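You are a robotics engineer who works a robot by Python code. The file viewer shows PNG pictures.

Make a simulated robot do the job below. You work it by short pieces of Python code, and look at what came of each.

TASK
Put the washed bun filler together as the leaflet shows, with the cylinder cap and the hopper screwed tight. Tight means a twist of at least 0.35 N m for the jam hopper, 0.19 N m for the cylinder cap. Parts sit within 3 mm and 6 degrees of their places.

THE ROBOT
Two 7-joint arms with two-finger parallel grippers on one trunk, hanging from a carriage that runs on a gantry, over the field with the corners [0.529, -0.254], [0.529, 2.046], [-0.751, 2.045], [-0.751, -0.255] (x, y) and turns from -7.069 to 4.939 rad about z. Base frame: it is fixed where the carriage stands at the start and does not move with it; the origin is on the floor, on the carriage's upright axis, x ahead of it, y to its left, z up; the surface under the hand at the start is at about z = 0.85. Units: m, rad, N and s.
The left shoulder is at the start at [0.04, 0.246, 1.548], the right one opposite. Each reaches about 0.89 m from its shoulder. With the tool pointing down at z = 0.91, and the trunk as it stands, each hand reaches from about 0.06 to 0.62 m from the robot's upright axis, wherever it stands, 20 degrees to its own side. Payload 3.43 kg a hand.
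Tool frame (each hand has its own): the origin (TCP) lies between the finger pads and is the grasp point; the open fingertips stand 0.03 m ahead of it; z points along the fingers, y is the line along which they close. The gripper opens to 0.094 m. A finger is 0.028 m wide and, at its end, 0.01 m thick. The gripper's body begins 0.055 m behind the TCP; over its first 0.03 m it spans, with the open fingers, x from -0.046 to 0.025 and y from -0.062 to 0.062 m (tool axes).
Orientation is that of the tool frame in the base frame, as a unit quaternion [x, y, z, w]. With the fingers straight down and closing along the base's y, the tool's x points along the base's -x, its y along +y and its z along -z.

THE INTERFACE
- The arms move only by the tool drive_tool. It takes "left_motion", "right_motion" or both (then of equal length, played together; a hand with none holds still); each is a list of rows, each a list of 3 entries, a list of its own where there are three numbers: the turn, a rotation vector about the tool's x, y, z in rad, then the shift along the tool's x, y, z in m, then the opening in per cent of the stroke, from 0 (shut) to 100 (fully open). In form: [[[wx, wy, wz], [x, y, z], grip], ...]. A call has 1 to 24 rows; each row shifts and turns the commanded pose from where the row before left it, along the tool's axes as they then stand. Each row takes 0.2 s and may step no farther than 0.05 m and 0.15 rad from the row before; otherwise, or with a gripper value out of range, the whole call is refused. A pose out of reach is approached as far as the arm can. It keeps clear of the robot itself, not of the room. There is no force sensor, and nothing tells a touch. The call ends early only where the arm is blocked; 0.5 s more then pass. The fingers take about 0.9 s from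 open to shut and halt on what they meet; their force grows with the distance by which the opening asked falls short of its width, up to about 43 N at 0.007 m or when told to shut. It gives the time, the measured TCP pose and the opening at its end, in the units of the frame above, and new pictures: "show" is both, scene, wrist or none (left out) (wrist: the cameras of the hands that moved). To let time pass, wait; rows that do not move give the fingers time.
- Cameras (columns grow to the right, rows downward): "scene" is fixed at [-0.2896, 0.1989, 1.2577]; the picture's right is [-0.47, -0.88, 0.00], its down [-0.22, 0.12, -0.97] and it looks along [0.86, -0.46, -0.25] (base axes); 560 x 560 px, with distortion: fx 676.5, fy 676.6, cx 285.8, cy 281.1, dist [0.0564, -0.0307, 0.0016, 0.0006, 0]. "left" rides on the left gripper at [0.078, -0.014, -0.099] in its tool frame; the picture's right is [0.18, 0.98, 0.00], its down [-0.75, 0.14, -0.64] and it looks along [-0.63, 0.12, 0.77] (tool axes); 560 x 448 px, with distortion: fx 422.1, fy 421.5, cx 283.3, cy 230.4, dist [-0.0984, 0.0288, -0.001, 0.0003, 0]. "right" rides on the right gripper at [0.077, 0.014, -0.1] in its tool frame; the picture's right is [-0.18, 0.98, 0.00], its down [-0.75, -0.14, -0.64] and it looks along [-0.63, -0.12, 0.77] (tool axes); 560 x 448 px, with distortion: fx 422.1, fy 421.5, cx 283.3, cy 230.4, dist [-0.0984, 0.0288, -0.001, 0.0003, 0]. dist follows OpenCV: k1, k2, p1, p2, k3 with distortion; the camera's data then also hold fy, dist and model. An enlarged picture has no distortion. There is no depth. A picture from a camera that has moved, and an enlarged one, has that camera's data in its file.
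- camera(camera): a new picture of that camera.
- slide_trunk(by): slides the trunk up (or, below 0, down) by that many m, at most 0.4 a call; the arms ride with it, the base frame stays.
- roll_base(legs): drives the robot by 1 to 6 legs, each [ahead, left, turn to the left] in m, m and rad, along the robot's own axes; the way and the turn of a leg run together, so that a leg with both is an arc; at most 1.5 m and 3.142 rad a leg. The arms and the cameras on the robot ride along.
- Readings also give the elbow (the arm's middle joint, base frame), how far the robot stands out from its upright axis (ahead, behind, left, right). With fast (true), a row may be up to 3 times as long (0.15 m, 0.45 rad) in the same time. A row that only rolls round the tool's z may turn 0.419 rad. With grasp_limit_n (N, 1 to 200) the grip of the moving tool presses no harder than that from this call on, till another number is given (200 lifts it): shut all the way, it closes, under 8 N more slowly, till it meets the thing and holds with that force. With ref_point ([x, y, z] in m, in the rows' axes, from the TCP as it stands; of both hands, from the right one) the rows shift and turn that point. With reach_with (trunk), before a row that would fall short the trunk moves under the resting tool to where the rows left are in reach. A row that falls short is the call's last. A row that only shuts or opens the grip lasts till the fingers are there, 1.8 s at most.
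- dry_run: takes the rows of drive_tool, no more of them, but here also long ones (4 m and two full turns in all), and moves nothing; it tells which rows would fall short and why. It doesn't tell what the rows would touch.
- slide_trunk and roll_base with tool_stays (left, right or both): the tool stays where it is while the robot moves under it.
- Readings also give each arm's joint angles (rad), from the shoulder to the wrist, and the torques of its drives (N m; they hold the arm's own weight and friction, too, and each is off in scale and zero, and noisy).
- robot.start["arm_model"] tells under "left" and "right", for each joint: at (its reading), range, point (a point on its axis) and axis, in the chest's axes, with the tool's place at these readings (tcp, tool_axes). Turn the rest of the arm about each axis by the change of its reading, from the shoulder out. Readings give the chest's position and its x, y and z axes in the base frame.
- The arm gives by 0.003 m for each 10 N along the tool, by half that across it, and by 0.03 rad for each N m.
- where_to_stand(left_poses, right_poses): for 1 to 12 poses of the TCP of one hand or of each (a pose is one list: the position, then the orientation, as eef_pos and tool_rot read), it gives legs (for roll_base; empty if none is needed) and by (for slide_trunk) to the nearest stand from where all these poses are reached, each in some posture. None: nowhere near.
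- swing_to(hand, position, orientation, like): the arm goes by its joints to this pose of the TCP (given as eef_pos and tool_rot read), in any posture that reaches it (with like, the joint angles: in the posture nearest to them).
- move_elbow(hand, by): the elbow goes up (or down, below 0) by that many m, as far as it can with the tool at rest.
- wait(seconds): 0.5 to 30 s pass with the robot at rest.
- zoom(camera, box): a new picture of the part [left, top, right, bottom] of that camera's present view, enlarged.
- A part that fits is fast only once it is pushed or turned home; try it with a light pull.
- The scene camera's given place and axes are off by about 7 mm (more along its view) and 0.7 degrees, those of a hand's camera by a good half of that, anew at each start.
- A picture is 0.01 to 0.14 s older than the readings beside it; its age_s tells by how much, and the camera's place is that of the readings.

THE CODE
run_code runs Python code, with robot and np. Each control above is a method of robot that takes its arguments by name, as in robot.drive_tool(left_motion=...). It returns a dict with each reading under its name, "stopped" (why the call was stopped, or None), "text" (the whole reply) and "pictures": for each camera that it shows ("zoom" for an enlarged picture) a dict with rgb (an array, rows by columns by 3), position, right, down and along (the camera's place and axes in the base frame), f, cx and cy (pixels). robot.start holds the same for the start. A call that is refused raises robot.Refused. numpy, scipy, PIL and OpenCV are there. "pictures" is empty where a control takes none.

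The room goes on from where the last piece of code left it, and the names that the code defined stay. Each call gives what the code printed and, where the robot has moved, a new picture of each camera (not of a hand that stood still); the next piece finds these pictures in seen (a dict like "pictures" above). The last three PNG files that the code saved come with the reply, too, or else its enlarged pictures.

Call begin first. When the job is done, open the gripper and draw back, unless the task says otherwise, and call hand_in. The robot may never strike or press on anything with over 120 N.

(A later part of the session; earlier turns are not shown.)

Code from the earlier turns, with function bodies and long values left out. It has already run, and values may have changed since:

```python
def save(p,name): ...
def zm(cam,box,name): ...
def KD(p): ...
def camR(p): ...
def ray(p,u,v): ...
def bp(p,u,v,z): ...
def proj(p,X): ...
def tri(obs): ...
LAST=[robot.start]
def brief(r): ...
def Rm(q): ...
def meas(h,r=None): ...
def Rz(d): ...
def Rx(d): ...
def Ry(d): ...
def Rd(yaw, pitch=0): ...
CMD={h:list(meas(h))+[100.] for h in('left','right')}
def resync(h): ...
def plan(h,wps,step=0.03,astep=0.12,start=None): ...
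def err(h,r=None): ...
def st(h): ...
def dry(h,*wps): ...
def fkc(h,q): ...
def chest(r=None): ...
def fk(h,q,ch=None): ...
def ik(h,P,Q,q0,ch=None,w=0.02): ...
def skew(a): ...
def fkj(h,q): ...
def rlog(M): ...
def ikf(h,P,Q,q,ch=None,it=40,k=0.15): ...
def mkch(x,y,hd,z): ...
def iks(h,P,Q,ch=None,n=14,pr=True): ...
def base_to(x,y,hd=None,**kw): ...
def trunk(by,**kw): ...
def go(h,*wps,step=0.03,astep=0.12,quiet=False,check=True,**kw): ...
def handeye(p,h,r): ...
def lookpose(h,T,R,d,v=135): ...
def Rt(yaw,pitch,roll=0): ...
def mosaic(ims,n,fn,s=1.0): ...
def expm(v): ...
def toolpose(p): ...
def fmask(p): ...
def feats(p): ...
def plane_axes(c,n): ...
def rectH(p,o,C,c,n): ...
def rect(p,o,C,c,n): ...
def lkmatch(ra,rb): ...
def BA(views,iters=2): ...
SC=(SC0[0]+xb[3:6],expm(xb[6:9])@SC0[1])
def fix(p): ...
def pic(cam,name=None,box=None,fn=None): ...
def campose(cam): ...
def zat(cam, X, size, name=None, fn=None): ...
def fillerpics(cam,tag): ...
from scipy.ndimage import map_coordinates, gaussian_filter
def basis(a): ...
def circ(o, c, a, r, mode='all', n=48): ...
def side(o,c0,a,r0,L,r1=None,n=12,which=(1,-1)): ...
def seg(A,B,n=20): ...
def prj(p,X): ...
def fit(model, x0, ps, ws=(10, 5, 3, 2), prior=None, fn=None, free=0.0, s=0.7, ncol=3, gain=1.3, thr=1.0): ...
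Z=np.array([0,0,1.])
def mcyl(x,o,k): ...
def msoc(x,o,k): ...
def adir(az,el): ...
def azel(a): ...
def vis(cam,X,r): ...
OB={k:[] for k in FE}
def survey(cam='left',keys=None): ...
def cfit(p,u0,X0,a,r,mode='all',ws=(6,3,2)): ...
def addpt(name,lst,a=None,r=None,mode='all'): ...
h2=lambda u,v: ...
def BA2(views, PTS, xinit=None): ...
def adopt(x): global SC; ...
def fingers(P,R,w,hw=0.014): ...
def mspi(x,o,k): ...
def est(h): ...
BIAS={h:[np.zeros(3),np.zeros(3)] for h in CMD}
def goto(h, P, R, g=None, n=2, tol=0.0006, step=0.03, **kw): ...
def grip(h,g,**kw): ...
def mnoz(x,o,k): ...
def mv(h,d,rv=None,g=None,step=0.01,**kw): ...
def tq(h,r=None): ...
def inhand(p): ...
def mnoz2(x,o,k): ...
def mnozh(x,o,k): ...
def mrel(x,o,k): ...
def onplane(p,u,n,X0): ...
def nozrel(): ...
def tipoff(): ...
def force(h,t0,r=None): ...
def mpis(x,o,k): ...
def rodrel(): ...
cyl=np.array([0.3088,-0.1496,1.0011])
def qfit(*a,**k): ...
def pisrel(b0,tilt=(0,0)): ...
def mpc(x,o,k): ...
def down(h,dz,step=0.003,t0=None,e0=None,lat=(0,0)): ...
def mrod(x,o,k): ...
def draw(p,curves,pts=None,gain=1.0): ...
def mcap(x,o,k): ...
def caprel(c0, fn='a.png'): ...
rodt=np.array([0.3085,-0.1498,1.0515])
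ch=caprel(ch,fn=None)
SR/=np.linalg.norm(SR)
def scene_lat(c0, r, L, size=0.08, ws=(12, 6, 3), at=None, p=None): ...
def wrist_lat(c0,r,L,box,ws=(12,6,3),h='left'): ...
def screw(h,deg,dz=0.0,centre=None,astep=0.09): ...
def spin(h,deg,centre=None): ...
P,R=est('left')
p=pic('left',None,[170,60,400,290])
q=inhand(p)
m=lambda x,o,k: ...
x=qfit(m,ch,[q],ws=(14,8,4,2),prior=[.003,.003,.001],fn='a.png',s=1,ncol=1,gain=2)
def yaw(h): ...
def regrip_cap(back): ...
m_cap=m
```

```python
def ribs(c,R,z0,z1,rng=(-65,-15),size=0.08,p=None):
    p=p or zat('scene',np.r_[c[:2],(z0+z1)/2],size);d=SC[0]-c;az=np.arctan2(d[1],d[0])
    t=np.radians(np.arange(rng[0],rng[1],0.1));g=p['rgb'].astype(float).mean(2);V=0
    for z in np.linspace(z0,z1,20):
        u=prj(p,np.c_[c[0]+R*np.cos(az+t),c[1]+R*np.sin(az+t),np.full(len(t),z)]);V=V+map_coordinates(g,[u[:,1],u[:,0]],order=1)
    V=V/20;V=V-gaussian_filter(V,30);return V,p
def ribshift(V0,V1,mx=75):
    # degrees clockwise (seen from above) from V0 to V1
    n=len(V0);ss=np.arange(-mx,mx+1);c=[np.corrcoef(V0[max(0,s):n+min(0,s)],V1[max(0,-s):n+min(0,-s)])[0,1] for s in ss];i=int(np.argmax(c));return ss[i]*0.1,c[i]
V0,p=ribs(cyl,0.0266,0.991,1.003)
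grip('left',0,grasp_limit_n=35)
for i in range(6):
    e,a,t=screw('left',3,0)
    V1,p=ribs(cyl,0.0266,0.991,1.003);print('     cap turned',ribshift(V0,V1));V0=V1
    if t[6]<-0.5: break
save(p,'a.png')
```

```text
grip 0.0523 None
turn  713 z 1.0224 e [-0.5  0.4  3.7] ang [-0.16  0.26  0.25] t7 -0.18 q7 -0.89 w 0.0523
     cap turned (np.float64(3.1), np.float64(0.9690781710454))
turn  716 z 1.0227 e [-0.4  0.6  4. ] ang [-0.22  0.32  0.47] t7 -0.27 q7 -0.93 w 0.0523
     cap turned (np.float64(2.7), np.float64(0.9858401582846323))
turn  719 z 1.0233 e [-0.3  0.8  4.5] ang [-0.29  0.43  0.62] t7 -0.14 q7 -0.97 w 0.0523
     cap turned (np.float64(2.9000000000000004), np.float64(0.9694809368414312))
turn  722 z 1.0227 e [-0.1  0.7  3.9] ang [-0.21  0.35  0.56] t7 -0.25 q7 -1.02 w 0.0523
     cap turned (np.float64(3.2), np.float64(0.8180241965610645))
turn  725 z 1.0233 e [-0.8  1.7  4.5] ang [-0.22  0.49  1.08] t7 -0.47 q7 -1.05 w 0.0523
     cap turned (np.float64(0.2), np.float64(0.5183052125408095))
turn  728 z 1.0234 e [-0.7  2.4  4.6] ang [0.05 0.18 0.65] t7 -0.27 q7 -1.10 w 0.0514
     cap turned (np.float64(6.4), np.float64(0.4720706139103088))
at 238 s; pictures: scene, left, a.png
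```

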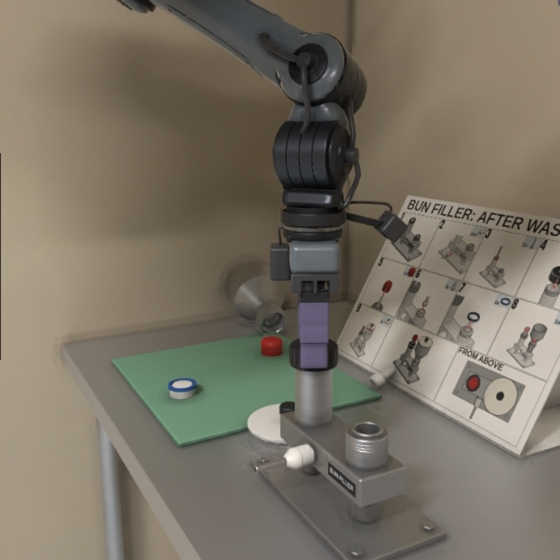

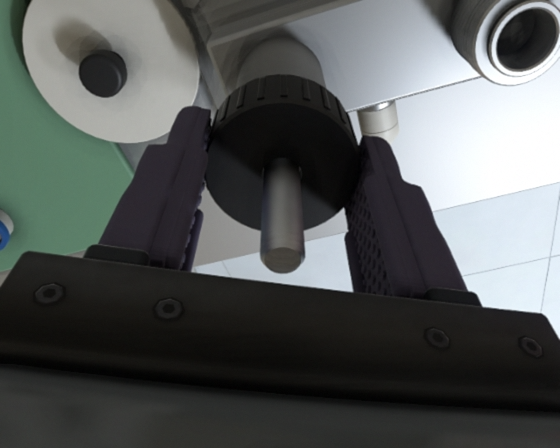

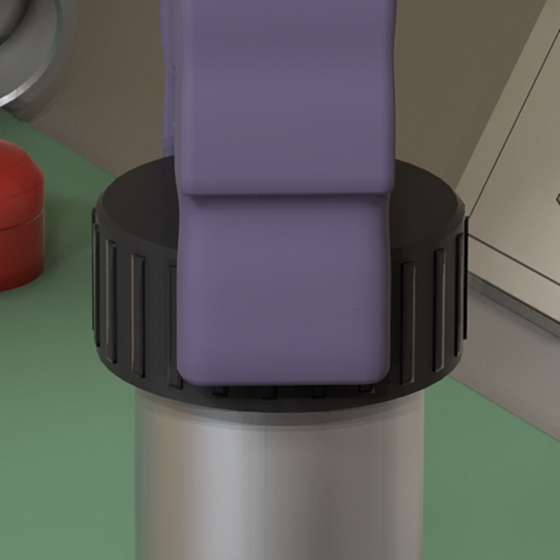

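```python
mv('left',[0,0,0.003],quiet=True);grip('left',72);spin('left',100);print(yaw('left'))
q=inhand(pic('left',None,[170,60,400,290]))
x=qfit(m_cap,ch,[q],ws=(14,8,4,2),prior=[.003,.003,.001]);print('cap in tool',x*1000)
mv('left',CMD['left'][1]@[x[0]+0.0002,x[1],x[2]-0.0125],quiet=True)
V0,p=ribs(cyl,0.0266,0.991,1.003,(-35,35));pa=p
grip('left',58);grip('left',0,grasp_limit_n=200);print(tq('left'))
for i in range(8):
    e,a,t=screw('left',1.5,0)
    V1,p=ribs(cyl,0.0266,0.991,1.003,(-35,35));print('     cap turned',ribshift(V0,V1))
    if t[6]<-0.55: break
mosaic([pa['rgb'],p['rgb']],2,'a.png')
```

```text
grip 0.0674 None
t241.6 left cmd [ 0.3092 -0.151   1.0218] err mm [-0.5  3.2  4.3] deg [-0.24  0.09  0.01] w 0.0674 q [ 0.81  0.15 -1.35  1.07 -1.2  -0.68  0.36] elb [0.54 0.   1.38]
-17.730057436153224
cap in tool [-0.3996  1.3875 17.4515]
grip 0.0547 None
grip 0.0518 None
[12.95 -2.62  5.49  3.88  0.54 -0.05  0.15]
turn  730 z 1.0218 e [0.2 2.7 5. ] ang [0.04 0.06 1.43] t7 -0.71 q7 0.34 w 0.0518
     cap turned (np.float64(0.1), np.float64(0.9894267746305202))
at 244 s; pictures: scene, left, a.png
```

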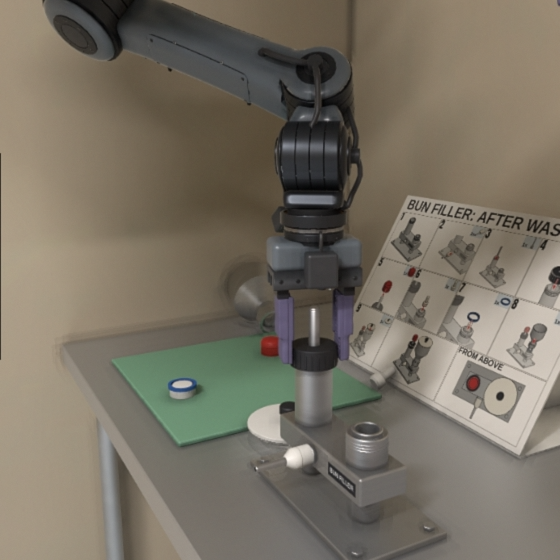

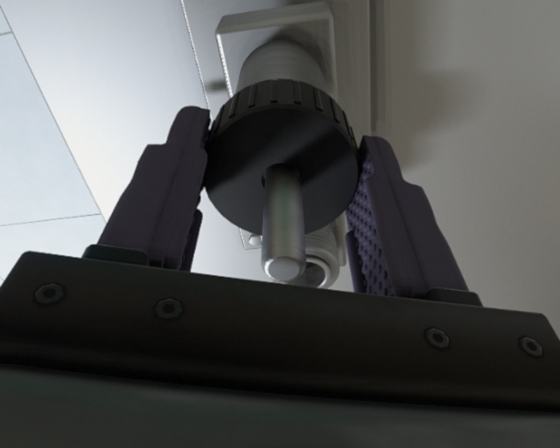

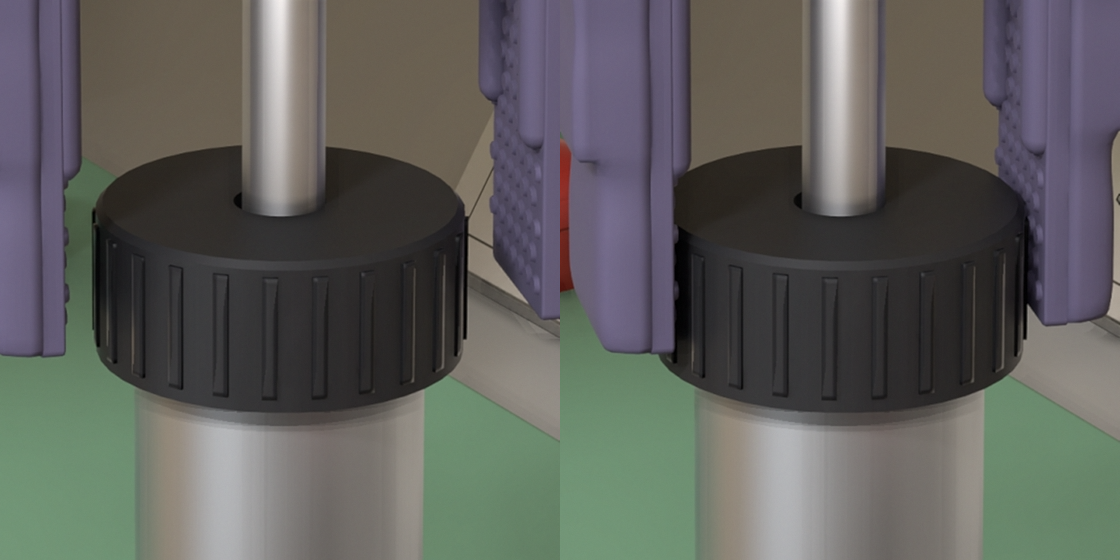

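```python
screw('left',-1.4,0);grip('left',72)
mv('left',[0,0,0.085],step=0.015)
p2=zat('scene',cyl+Z*0.025,0.10,fn='b.png')
go('left',([0.45,-0.13,1.10],Rd(60),65))
base_to(0.30,0.20);trunk(-0.05)
BIAS['left']=[np.zeros(3),np.zeros(3)]
h2=lambda u,v:np.array([2*u+0.5,2*v+0.5])
knob=tri([(OB['knob'][1],*h2(96,108)),(OB['knob'][2],*h2(154,98)),(OB['knob'][3],*h2(114,82))])[0];print(knob)
go('left',([knob[0],knob[1],1.0],Rd(60)))
goto('left',np.r_[knob[:2],0.94],Rd(60),tol=0.0015,n=1,step=0.02)
p1=zat('left',knob-Z*0.012,0.07);p2=zat('scene',knob-Z*0.012,0.07)
def mknob(x,o,k):
    b=x[:3];R=x[3]
    return [circ(o,b,Z,R,(-75,75)),side(o,b,Z,R,0.022)]+([circ(o,b+Z*x[4],Z,R,(-60,60))] if k==1 else [])
xk=fit(mknob,np.r_[knob[:2],0.859,0.0188,0.014],[p1,p2],ws=(16,10,6,3,2),fn='a.png',s=1,ncol=2,free=0.0007,prior=[.005]*5,gain=1.5);print(p1['tool'][0])
```

```text
turn  728 z 1.0218 e [0.2 2.6 5. ] ang [0.05 0.06 0.13] t7 0.15 q7 0.34 w 0.0518
grip 0.0683 None
t247.1 left cmd [ 0.3085 -0.1522  1.1018] err mm [3.1 4.  5.4] deg [0.1  0.04 0.22] w 0.0683 q [ 0.97  0.21 -1.42  1.31 -1.4  -0.56  0.67] elb [ 0.56 -0.03  1.42]
t249.9 left cmd [ 0.45 -0.13  1.1 ] err mm [1.7 2.9 5.4] deg [-0.31  0.08  0.  ] w 0.0611 q [ 1.    0.61 -1.52  1.62 -1.29 -0.48  1.96] elb [0.69 0.01 1.45]
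t 251.2 stopped None
left [ 0.4767 -0.2127  1.1044] [ 0.867  0.499 -0.003  0.002] w 0.0611 q [ 1.     0.611 -1.517  1.625 -1.293 -0.476  1.951] elb [ 0.7193 -0.0776  1.4453]
right [-0.1212 -0.1314  1.3248] [0.699 0.715 0.001 0.   ] w 0.0939 q [-0.337  2.276 -0.194  2.271 -0.71   0.171  2.403] elb [-0.2086  0.0479  1.7964]
base [0.2965, 0.2008, -1.543] out [0.512, 0.094, 0.486, 0.591] chest [0.299, 0.2004, 1.6063]
t 252.4 stopped None
left [ 0.4781 -0.2118  1.0558] [ 0.867  0.499 -0.003  0.002] w 0.0611 q [ 0.998  0.611 -1.518  1.623 -1.29  -0.476  1.95 ] elb [ 0.7188 -0.079   1.3998]
right [-0.1225 -0.1327  1.2764] [0.699 0.715 0.001 0.   ] w 0.0939 q [-0.339  2.276 -0.194  2.271 -0.709  0.169  2.403] elb [-0.206   0.0473  1.7489]
base [0.2966, 0.2004, -1.543] out [0.511, 0.094, 0.486, 0.591] chest [0.2981, 0.201, 1.5579]
[ 0.6771 -0.2801  0.8856]
t254.4 left cmd [ 0.6771 -0.2801  1.    ] err mm [-1.9 -4.  -1. ] deg [ 0.36  0.07 -0.25] w 0.0611 q [ 1.    0.76 -1.56  1.13 -1.05 -0.2   1.34] elb [ 0.76 -0.05  1.41]
t256.3 left at [ 0.6767 -0.2797  0.9403] off [-0.4  0.4  0.3] [-0.2  -0.18  0.06] bias [-1.2 -2.3 -1.2] w 0.0611 q [ 0.92  0.65 -1.58  0.92 -0.93 -0.17  1.25] elb [ 0.73 -0.06  1.38]
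fit [ 0.6783 -0.2822  0.8591  0.0189  0.0145] med res mm 0.031 ('shifts', [[0.0, 0.0, 0.0], [-0.0, -0.0, -0.0]])
[ 0.6767 -0.2797  0.9403]
at 256 s; pictures: scene, right, left, b.png, a.png
```

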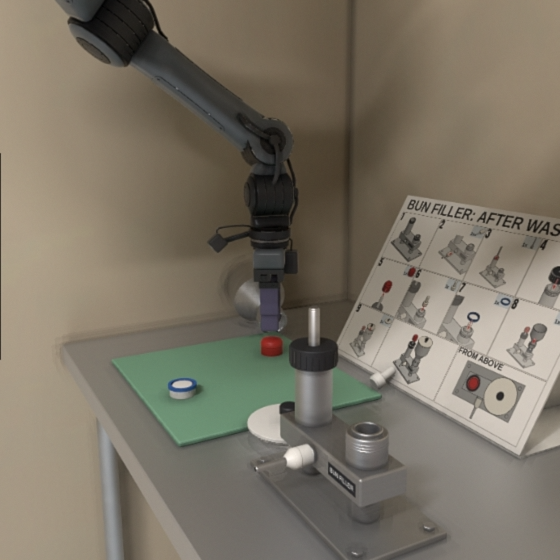

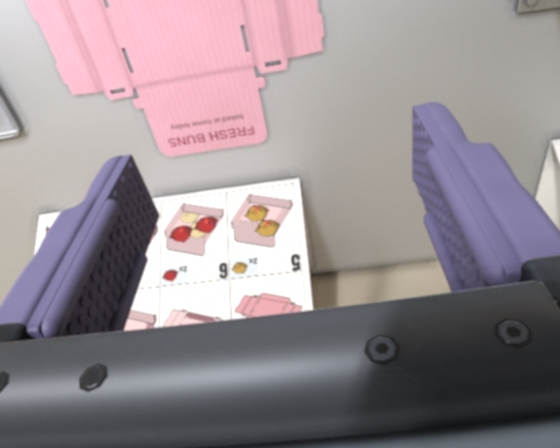

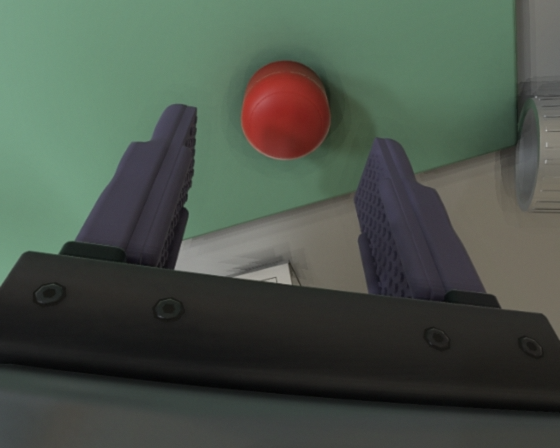

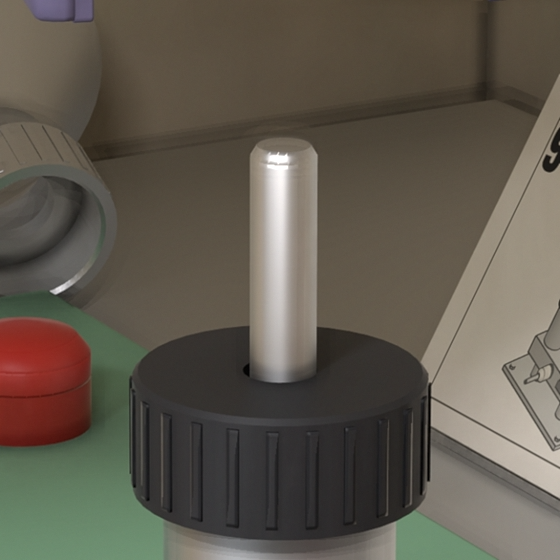

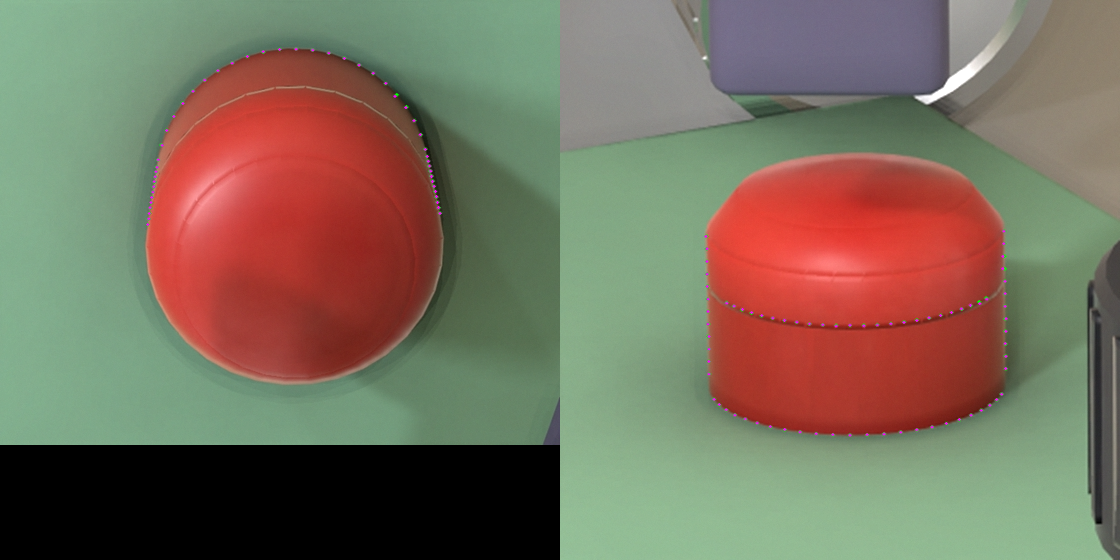

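```python
def knobrel(b0,fn=None):
    q=inhand(pic('left',None,[190,60,380,250]))
    m=lambda x,o,k:[circ(o,x[:3],-Z,0.0189,(-60,60)),circ(o,x[:3]-Z*0.0145,-Z,0.0189,(-55,55))]+([side(o,x[:3],-Z,0.0189,0.022)] if CMD['left'][2]>0 else [])
    x=qfit(m,b0,[q],ws=(14,8,4,2),prior=[.003,.003,.0005],fn=fn,s=1,ncol=1,gain=1.5);print('knob bottom in tool',x*1000);return x
mv('left',[0.0016,-0.0025,-0.0478],step=0.008)
P,R=est('left');x=knobrel(R.T@(xk[:3]-P))
if np.hypot(x[0],x[1])>0.0007:
    mv('left',Rd(60)@[x[0],x[1],0]);x=knobrel([0,0,x[2]])
print(est('left')[0])
grip('left',46);grip('left',0,grasp_limit_n=12);grip('left',0,grasp_limit_n=200)
mv('left',[0,0,0.02],step=0.005)
kh=knobrel(x,'a.png')
```

```text
t258.0 left cmd [ 0.6799 -0.2803  0.8934] err mm [-0.9 -1.3  2.2] deg [ 0.15  0.01 -0.17] w 0.0611 q [ 0.86  0.49 -1.61  0.61 -0.84 -0.06  1.14] elb [ 0.68 -0.07  1.35]
knob bottom in tool [-1.6823 -0.6804 34.8621]
t258.6 left cmd [ 0.6784 -0.2815  0.8934] err mm [-2.3 -1.3 -0.8] deg [ 0.15  0.01 -0.17] w 0.0611 q [ 0.86  0.48 -1.61  0.6  -0.84 -0.06  1.14] elb [ 0.68 -0.07  1.35]
knob bottom in tool [-0.1069  0.1879 33.6098]
[ 0.6765 -0.2828  0.8925]
grip 0.0429 None
grip 0.0372 None
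grip 0.0367 None
t261.8 left cmd [ 0.6784 -0.2815  0.9134] err mm [-2.9 -0.4 -0.4] deg [ 0.05 -0.05 -0.17] w 0.0367 q [ 0.88  0.56 -1.58  0.75 -0.88 -0.12  1.18] elb [ 0.7  -0.06  1.36]
knob bottom in tool [ 0.1702  0.092  33.4053]
at 262 s; pictures: scene, left, a.png
```

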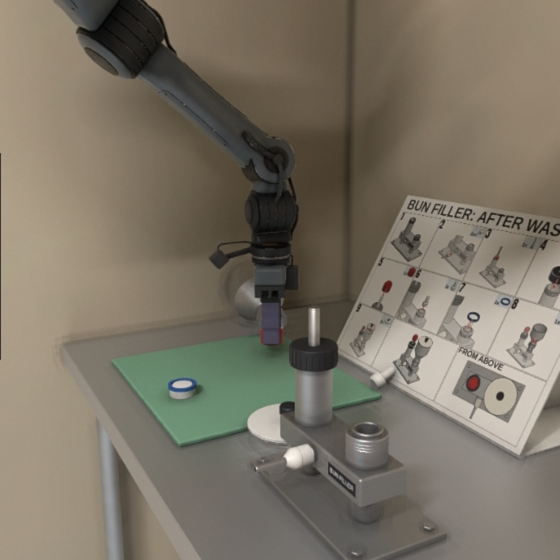

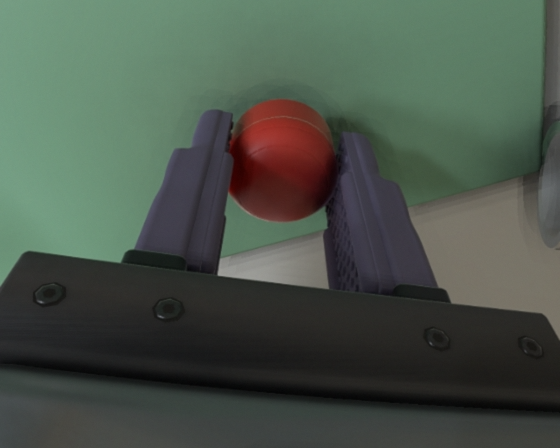

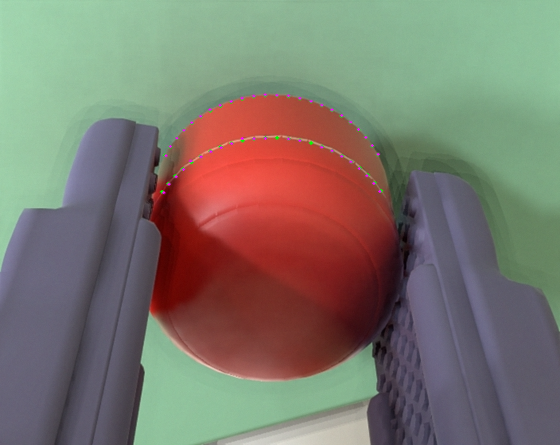

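```python
go('left',([0.66,-0.27,1.0],Rd(60)),([0.50,-0.23,1.07],Rd(60)))
trunk(0.05);base_to(0.27,0.29);BIAS['left']=[np.zeros(3),np.zeros(3)]
go('left',([cyl[0],cyl[1],1.125],Rd(60)))
goto('left',rodt+Z*0.045,Rd(60),tol=0.0012,n=1,step=0.01)
def knobcheck():
    P,R=est('left');kb=P+R@kh
    a,ra,u,im1=scene_lat(np.r_[cyl[:2],kb[2]+0.003],0.0189,0.016,size=0.07)
    b,rb,u,im2=scene_lat(np.r_[cyl[:2],1.014],0.006,0.012,size=0.07)
    w,rw,im3=wrist_lat(np.r_[rodt[:2],1.011],0.006,0.016,[240,40,330,112])
    print('knob',round(a*1000,2),ra,'rod',round(b*1000,2),rb,'rod in tool',w*1000,rw,'knob bottom z',kb[2])
    mosaic([im1,im2,im3],3,'a.png',0.9);return a,b,u,w
knobcheck();
```

```text
t264.0 left cmd [ 0.5  -0.23  1.07] err mm [-1.2 -1.3  1.8] deg [ 0.21 -0.14  0.  ] w 0.0367 q [ 1.07  0.64 -1.55  1.61 -1.3  -0.4   1.93] elb [ 0.73 -0.08  1.42]
t 265.2 stopped None
left [ 0.4978 -0.2313  1.1196] [ 0.866  0.5    0.002 -0.002] w 0.0367 q [ 1.08   0.641 -1.562  1.609 -1.29  -0.396  1.936] elb [ 0.731  -0.0855  1.468 ]
right [-0.1211 -0.1328  1.325 ] [0.699 0.715 0.001 0.   ] w 0.0939 q [-0.33   2.278 -0.197  2.274 -0.71   0.175  2.405] elb [-0.2072  0.0496  1.7984]
base [0.2966, 0.2004, -1.543] out [0.526, 0.094, 0.494, 0.59] chest [0.2974, 0.1994, 1.6036]
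t 266.5 stopped None
left [ 0.4703 -0.1436  1.1203] [ 0.866  0.5    0.002 -0.002] w 0.0367 q [ 1.08   0.641 -1.562  1.609 -1.292 -0.394  1.936] elb [0.7032 0.0022 1.469 ]
right [-0.1469 -0.0442  1.3236] [ 0.699  0.715  0.001 -0.001] w 0.0939 q [-0.33   2.278 -0.195  2.272 -0.71   0.175  2.403] elb [-0.2321  0.1408  1.7959]
base [0.2738, 0.2878, -1.551] out [0.527, 0.094, 0.494, 0.59] chest [0.272, 0.2887, 1.6042]
t268.6 left cmd [ 0.3088 -0.1496  1.125 ] err mm [ 2.8  0.2 -0.5] deg [-0.06  0.1   0.  ] w 0.0367 q [ 1.21  0.21 -1.74  1.4  -1.26 -0.31  2.2 ] elb [ 0.57 -0.06  1.48]
t270.1 left at [ 0.3103 -0.1502  1.0957] off [ 1.8 -0.4 -0.8] [-0.13  0.15 -0.02] bias [ 1.1 -0.3 -0. ] w 0.0367 q [ 1.16  0.19 -1.77  1.32 -1.2  -0.32  2.14] elb [ 0.56 -0.05  1.47]
knob 0.14 0.01891228252319627 rod 0.68 0.0059295924687475625 rod in tool [-0.229  -1.2566 84.6596] 0.006235845921120727 knob bottom z 1.0622508417985026
at 270 s; pictures: scene, right, left, a.png
```

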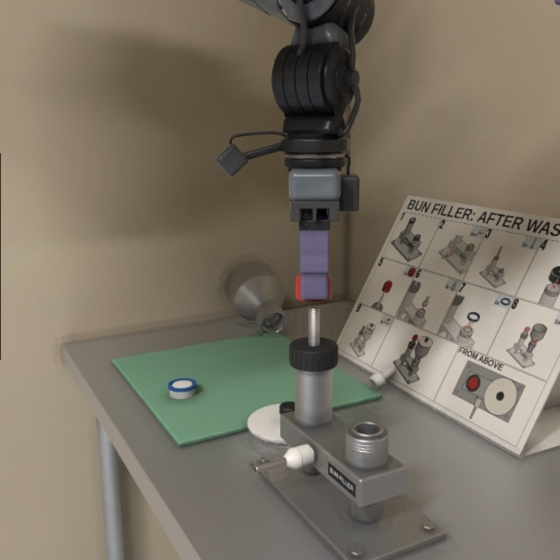

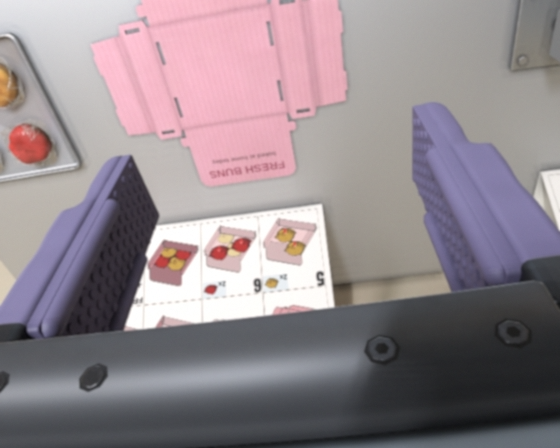

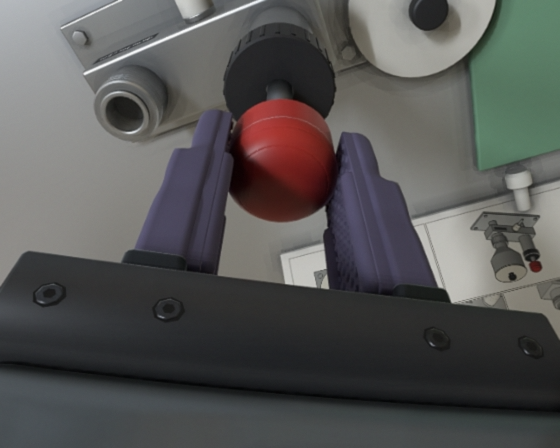

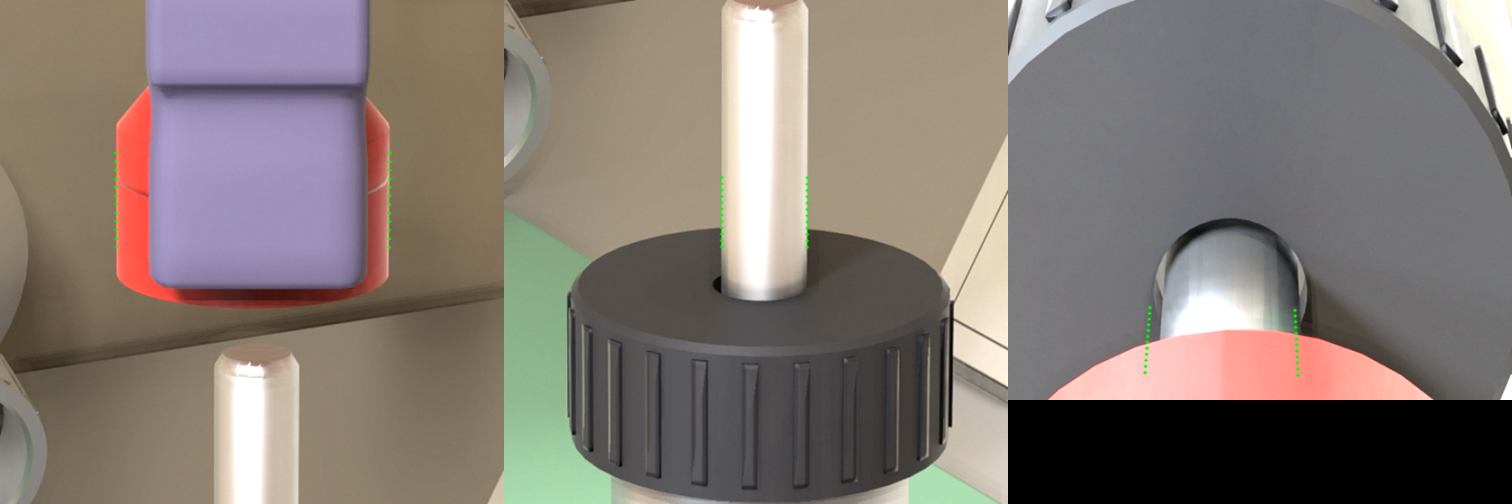

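```python
mv('left',[-0.0008,-0.0001,-0.008],step=0.003)
def knobcheck():
    P,R=est('left');kb=P+R@kh
    a,ra,u,im1=scene_lat(np.r_[cyl[:2],kb[2]+0.003],0.0189,0.016,size=0.07)
    b,rb,u,im2=scene_lat(np.r_[cyl[:2],1.014],0.006,0.012,size=0.07)
    p=pic('left',None,[200,10,360,138]);c0=np.r_[cyl[:2],1.009]
    m=lambda x,o,k:[circ(o,c0+[x[0],x[1],-0.001],Z,x[2],(85,120),n=24),circ(o,c0+[x[0],x[1],-0.001],Z,x[2],(240,275),n=24),circ(o,c0+[x[0],x[1],-0.022],Z,0.0263,(-50,50))]
    x=qfit(m,[0,0,0.0264],[p],ws=(10,6,3),prior=[.003,.003,.0005]);w=R.T@(c0+[x[0],x[1],0.04]-P)
    print('knob',round(a*1000,2),ra,'rod',round(b*1000,2),rb,'cap axis in tool',w*1000,x[2],'knob bottom z',kb[2])
    mosaic([im1,draw(p,m(x,p['position'],0),gain=1.5)],2,'a.png');return a,b,u,w
knobcheck();
```

```text
t271.0 left cmd [ 0.3066 -0.1496  1.0885] err mm [ 0.7 -0.1 -1.7] deg [-0.13  0.21  0.01] w 0.0367 q [ 1.15  0.18 -1.77  1.3  -1.19 -0.32  2.13] elb [ 0.55 -0.05  1.46]
knob 0.35 0.018923293273924096 rod 0.68 0.0059295924687475625 cap axis in tool [ 0.3002  0.8499 38.3486] 0.026372540923932406 knob bottom z 1.0539438240653778
at 271 s; pictures: scene, left, a.png
```

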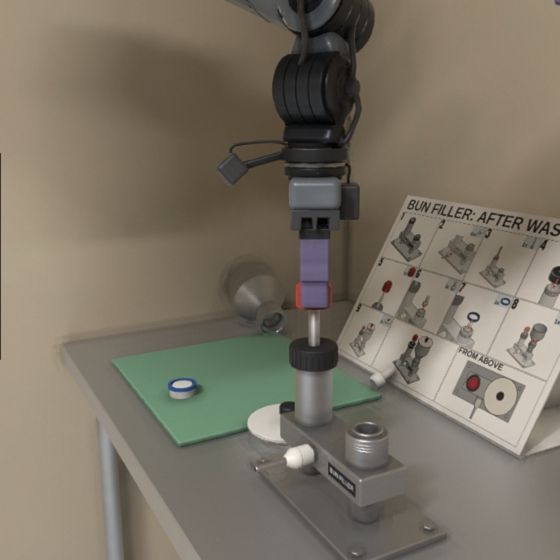

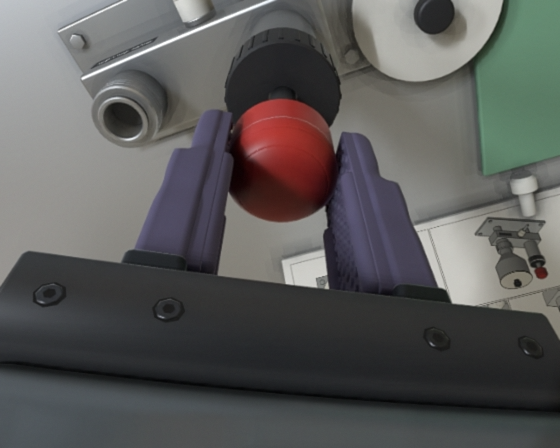

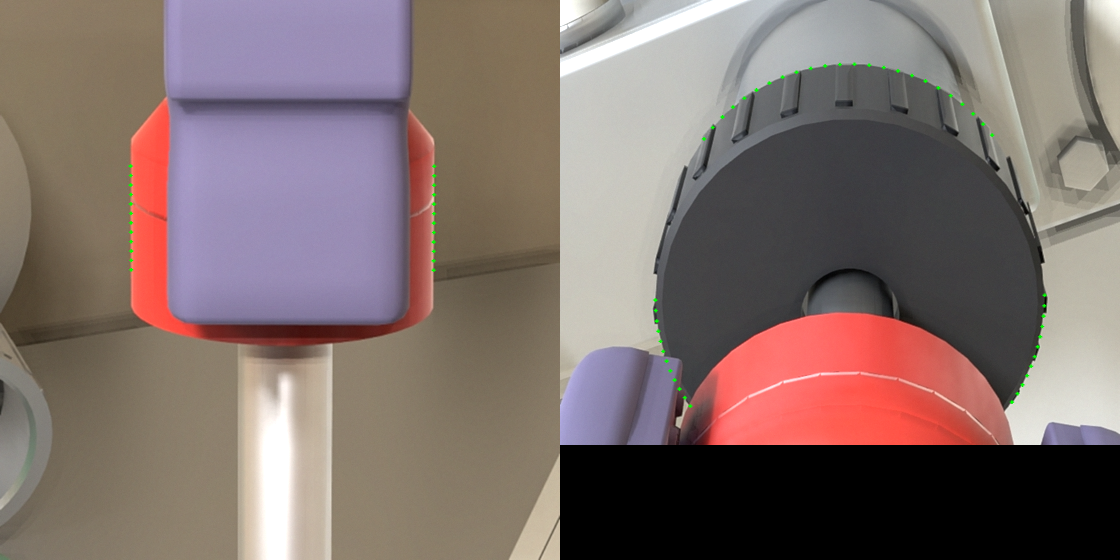

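```python
mv('left',[0.0004,-0.0005,-0.001],step=0.002)
t0p=tq('left');e0=est('left')[0]-CMD['left'][0]
def knobz():
    P,R=est('left');kb=P+R@kh;p=zat('scene',kb,0.06)
    m=lambda x,o,k:[circ(o,np.array([rodt[0],rodt[1],x[0]])+SR*x[1],Z,0.0189,(25,75),n=24),circ(o,np.array([rodt[0],rodt[1],x[0]])+SR*x[1],Z,0.0189,(285,335),n=24)]
    x=qfit(m,[kb[2],0],[p],ws=(16,8,3),prior=[.003,.003]);print('    knob bottom z %.4f, depth on rod %.1f mm'%(x[0],(1.0515-x[0])*1000));return x[0],draw(p,m(x,p['position'],0))
for i in range(10):
    lag,F=down('left',0.0025,0.00125,t0p,e0);z,im=knobz()
    if lag[2]>6 or z<1.037: break
mosaic([im],1,'a.png')
```

```text
t271.5 left cmd [ 0.307  -0.1501  1.0875] err mm [2.4 0.4 0.3] deg [-0.18  0.31  0.01] w 0.0367 q [ 1.15  0.18 -1.77  1.3  -1.19 -0.32  2.13] elb [ 0.55 -0.05  1.46]
z 1.0844 xy [ 0.3091 -0.1507] lag [ 0.  -0.5 -0.7] F [-0.1 -0.3 -0.2] w 0.0367
    knob bottom z 1.0516, depth on rod -0.1 mm
z 1.0827 xy [ 0.3086 -0.1493] lag [-0.5  1.   0.1] F [ 0.1 -0.3 -0.3] w 0.0367
    knob bottom z 1.0491, depth on rod 2.4 mm
z 1.0809 xy [ 0.3084 -0.1501] lag [-0.7  0.2  0.8] F [ 0.4 -0.4 -1.6] w 0.0367
    knob bottom z 1.0468, depth on rod 4.7 mm
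z 1.0783 xy [ 0.3093 -0.1509] lag [ 0.1 -0.7  0.6] F [ 0.2  0.2 -0.6] w 0.0367
    knob bottom z 1.0444, depth on rod 7.1 mm
z 1.0748 xy [ 0.3093 -0.1501] lag [ 0.2  0.1 -0.3] F [-0.1 -0.6 -0.2] w 0.0367
    knob bottom z 1.0419, depth on rod 9.6 mm
z 1.0725 xy [ 0.3095 -0.1507] lag [ 0.4 -0.4 -0.2] F [ 0.6 -0.2 -0.6] w 0.0367
    knob bottom z 1.0392, depth on rod 12.3 mm
z 1.0710 xy [ 0.309  -0.1508] lag [-0.1 -0.5  0.9] F [0.4 0.5 0.3] w 0.0367
    knob bottom z 1.0374, depth on rod 14.1 mm
z 1.0712 xy [ 0.3091 -0.1509] lag [ 0.  -0.6  3.5] F [ 0.6 -0.7 -5.3] w 0.0367
    knob bottom z 1.0375, depth on rod 14.0 mm
z 1.0710 xy [ 0.3086 -0.1509] lag [-0.5 -0.7  5.9] F [ -0.2  -3.  -13.5] w 0.0367
    knob bottom z 1.0374, depth on rod 14.1 mm
z 1.0712 xy [ 0.3083 -0.1511] lag [-0.8 -0.9  8.6] F [ -1.5  -5.8 -20.8] w 0.0367
    knob bottom z 1.0374, depth on rod 14.1 mm
at 279 s; pictures: scene, left, a.png
```

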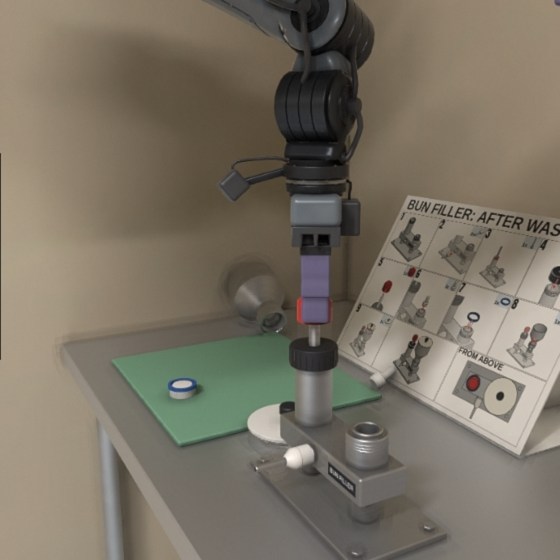

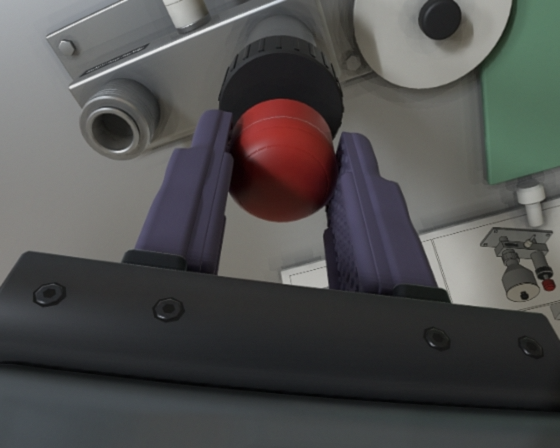

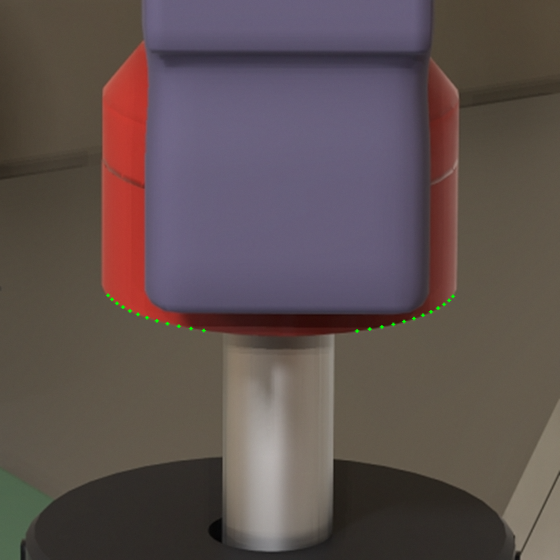

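```python
lag,F=down('left',0.003,0.0015,t0p,e0);z,im0=knobz()
lag,F=down('left',-0.0115,0.003,t0p,e0);z,im1=knobz()
for i in range(4):
    lag,F=down('left',-0.005,0.0015,t0p,e0);z,im2=knobz()
    if lag[2]<-3: break
zat('scene',np.r_[cyl[:2],1.035],0.08,fn='a.png');
```

```text
z 1.0712 xy [ 0.3082 -0.1511] lag [-0.9 -0.9 11.6] F [ -2.5  -8.1 -26.2] w 0.0367
    knob bottom z 1.0373, depth on rod 14.2 mm
z 1.0720 xy [ 0.3079 -0.1504] lag [-1.2 -0.1  0.8] F [ 0.6 -0.3  1.1] w 0.0367
    knob bottom z 1.0385, depth on rod 13.0 mm
z 1.0772 xy [ 0.3086 -0.1505] lag [-0.5 -0.2  1.1] F [1.  0.5 2.1] w 0.0367
    knob bottom z 1.0435, depth on rod 8.0 mm
z 1.0820 xy [ 0.3088 -0.1493] lag [-0.3  1.   0.9] F [ 0.9 -0.1  0.9] w 0.0367
    knob bottom z 1.0483, depth on rod 3.2 mm
z 1.0861 xy [ 0.309  -0.1499] lag [-0.1  0.4  0. ] F [1.  0.9 3.1] w 0.0367
    knob bottom z 1.0528, depth on rod -1.3 mm
z 1.0915 xy [ 0.3091 -0.1503] lag [-0.  -0.   0.4] F [0.5 0.2 1.9] w 0.0367
    knob bottom z 1.0577, depth on rod -6.2 mm
at 285 s; pictures: scene, left, a.png
```

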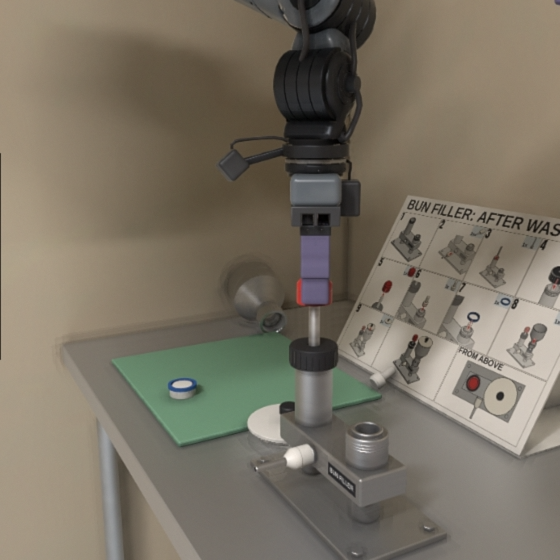

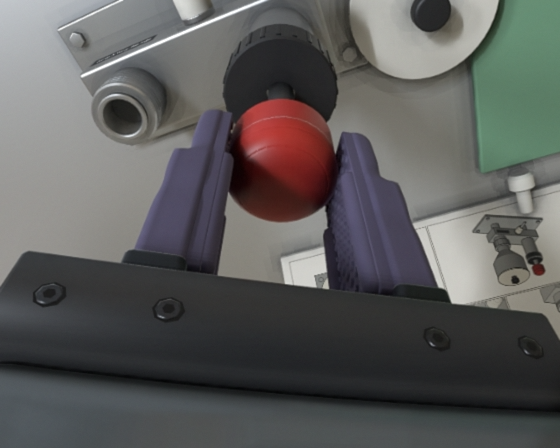

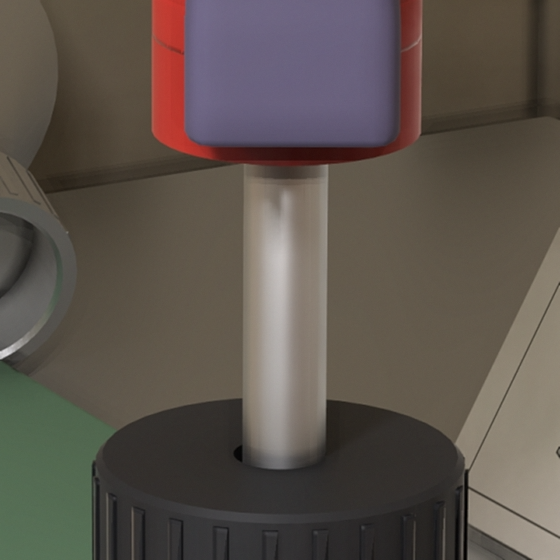

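```python
lag,F=down('left',-0.007,0.002,t0p,e0);z,im2=knobz()
pa=zat('scene',np.r_[cyl[:2],1.04],0.08)
for dz in(0.007,0.007,0.005,0.004,0.003,0.003,0.003,0.002):
    lag,F=down('left',dz,0.002,t0p,e0);z,im=knobz()
    if lag[2]>4: break
pb=zat('scene',np.r_[cyl[:2],1.04],0.08)
mosaic([pa['rgb'],pb['rgb']],2,'a.png')
```

```text
z 1.0987 xy [ 0.3086 -0.1494] lag [-0.5  0.9  0.6] F [1.2 0.4 2.4] w 0.0367
    knob bottom z 1.0646, depth on rod -13.1 mm
z 1.0919 xy [ 0.3083 -0.1493] lag [-0.8  0.9  0.7] F [0.2 0.2 0.3] w 0.0367
    knob bottom z 1.0580, depth on rod -6.5 mm
z 1.0848 xy [ 0.3082 -0.1496] lag [-0.9  0.6  0.7] F [0.5 0.  0.1] w 0.0367
    knob bottom z 1.0507, depth on rod 0.8 mm
z 1.0800 xy [ 0.308  -0.1499] lag [-1.1  0.3  0.8] F [ 0.5 -0.1 -0.5] w 0.0367
    knob bottom z 1.0463, depth on rod 5.2 mm
z 1.0748 xy [ 0.3092 -0.1502] lag [ 0.1  0.  -0.3] F [ 0.5 -0.4  0.9] w 0.0367
    knob bottom z 1.0408, depth on rod 10.7 mm
z 1.0722 xy [ 0.3081 -0.1498] lag [-1.   0.4  0.1] F [-0.1  1.   1. ] w 0.0367
    knob bottom z 1.0385, depth on rod 13.0 mm
z 1.0716 xy [ 0.3081 -0.1501] lag [-1.1  0.2  2.4] F [ 0.8 -0.9 -4.4] w 0.0367
    knob bottom z 1.0375, depth on rod 14.0 mm
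z 1.0713 xy [ 0.3075 -0.1514] lag [-1.6 -1.2  5.2] F [ -0.7  -3.4 -11.1] w 0.0367
    knob bottom z 1.0374, depth on rod 14.1 mm
at 292 s; pictures: scene, left, a.png
```

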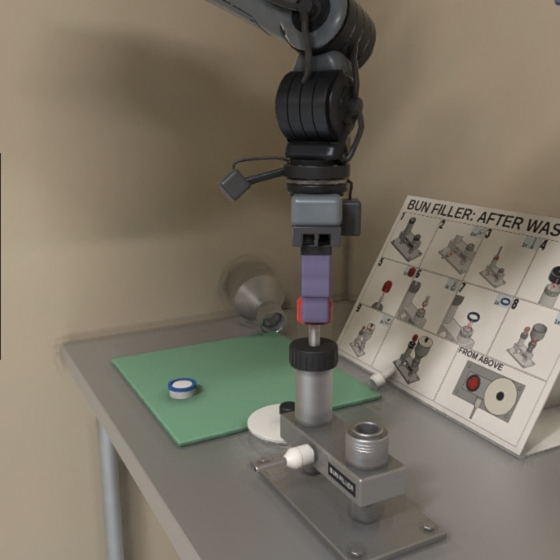

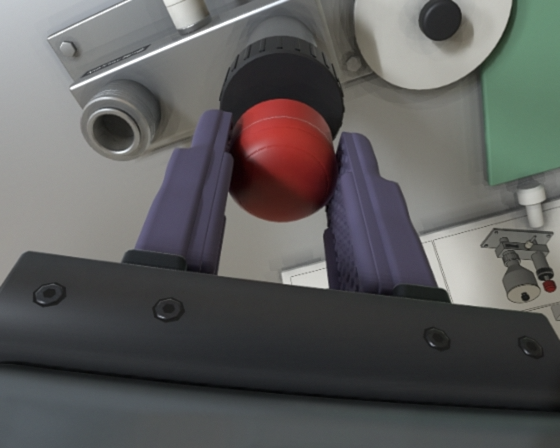

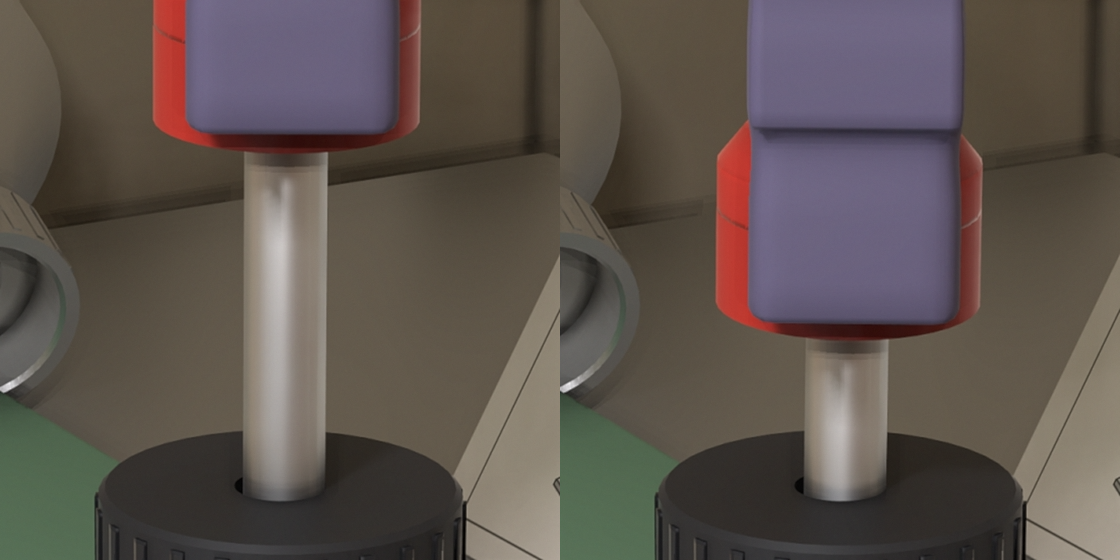

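```python
lag,F=down('left',-0.0045,0.003,t0p,e0)
grip('left',62)
mv('left',[0,0,0.06],step=0.015)
go('left',([0.42,-0.17,1.12],Rd(80,5)))
base_to(0.27,0.21);trunk(-0.05);BIAS['left']=[np.zeros(3),np.zeros(3)]
val=np.array([0.478,-0.372,0.866])
P,R=lookpose('left',val,Rd(95,5),0.26,v=110);print(P)
go('left',(P,R))
v1=zat('left',val,0.075,fn='a.png');v2=zat('scene',val,0.07,fn='b.png')
```

```text
z 1.0715 xy [ 0.3086 -0.1497] lag [-0.5  0.6  0.9] F [ 0.6 -0.7 -0.3] w 0.0367
grip 0.0587 None
t294.6 left cmd [ 0.307  -0.1501  1.1305] err mm [ 0.6  2.  -0.1] deg [-0.01  0.01 -0.09] w 0.0587 q [ 1.22  0.2  -1.74  1.41 -1.28 -0.3   2.21] elb [ 0.57 -0.06  1.48]
t295.8 left cmd [ 0.42 -0.17  1.12] err mm [ 2.1 -1.9 -0.8] deg [0.14 0.21 0.09] w 0.0587 q [ 1.18  0.52 -1.7   1.56 -1.17 -0.39  2.36] elb [ 0.67 -0.02  1.48]
t 297.0 stopped None
left [ 0.4194 -0.251   1.119 ] [ 0.764  0.644 -0.033  0.026] w 0.0587 q [ 1.176  0.52  -1.7    1.559 -1.169 -0.394  2.358] elb [ 0.6635 -0.1058  1.4804]
right [-0.1502 -0.123   1.3246] [ 0.699  0.715  0.001 -0.001] w 0.0939 q [-0.328  2.279 -0.197  2.272 -0.71   0.176  2.405] elb [-0.2351  0.0594  1.7984]
base [0.2655, 0.2111, -1.549] out [0.53, 0.094, 0.461, 0.59] chest [0.2676, 0.2095, 1.6047]
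t 298.2 stopped None
left [ 0.4181 -0.2504  1.0705] [ 0.765  0.643 -0.034  0.027] w 0.0587 q [ 1.175  0.52  -1.696  1.559 -1.171 -0.398  2.356] elb [ 0.6614 -0.1077  1.429 ]
right [-0.1501 -0.1232  1.2755] [ 0.699  0.715  0.001 -0.001] w 0.0939 q [-0.33   2.276 -0.195  2.272 -0.712  0.175  2.403] elb [-0.2376  0.0604  1.7489]
base [0.2655, 0.2107, -1.549] out [0.53, 0.094, 0.461, 0.591] chest [0.2679, 0.2095, 1.554]
[ 0.4693 -0.3334  1.0017]
t299.9 left cmd [ 0.4693 -0.3334  1.0017] err mm [-0.1  0.6 -2.3] deg [0.29 0.08 0.27] w 0.0587 q [ 1.09  0.38 -1.68  1.   -1.02 -0.27  2.22] elb [ 0.62 -0.11  1.4 ]
at 300 s; pictures: scene, right, left, a.png, b.png
```

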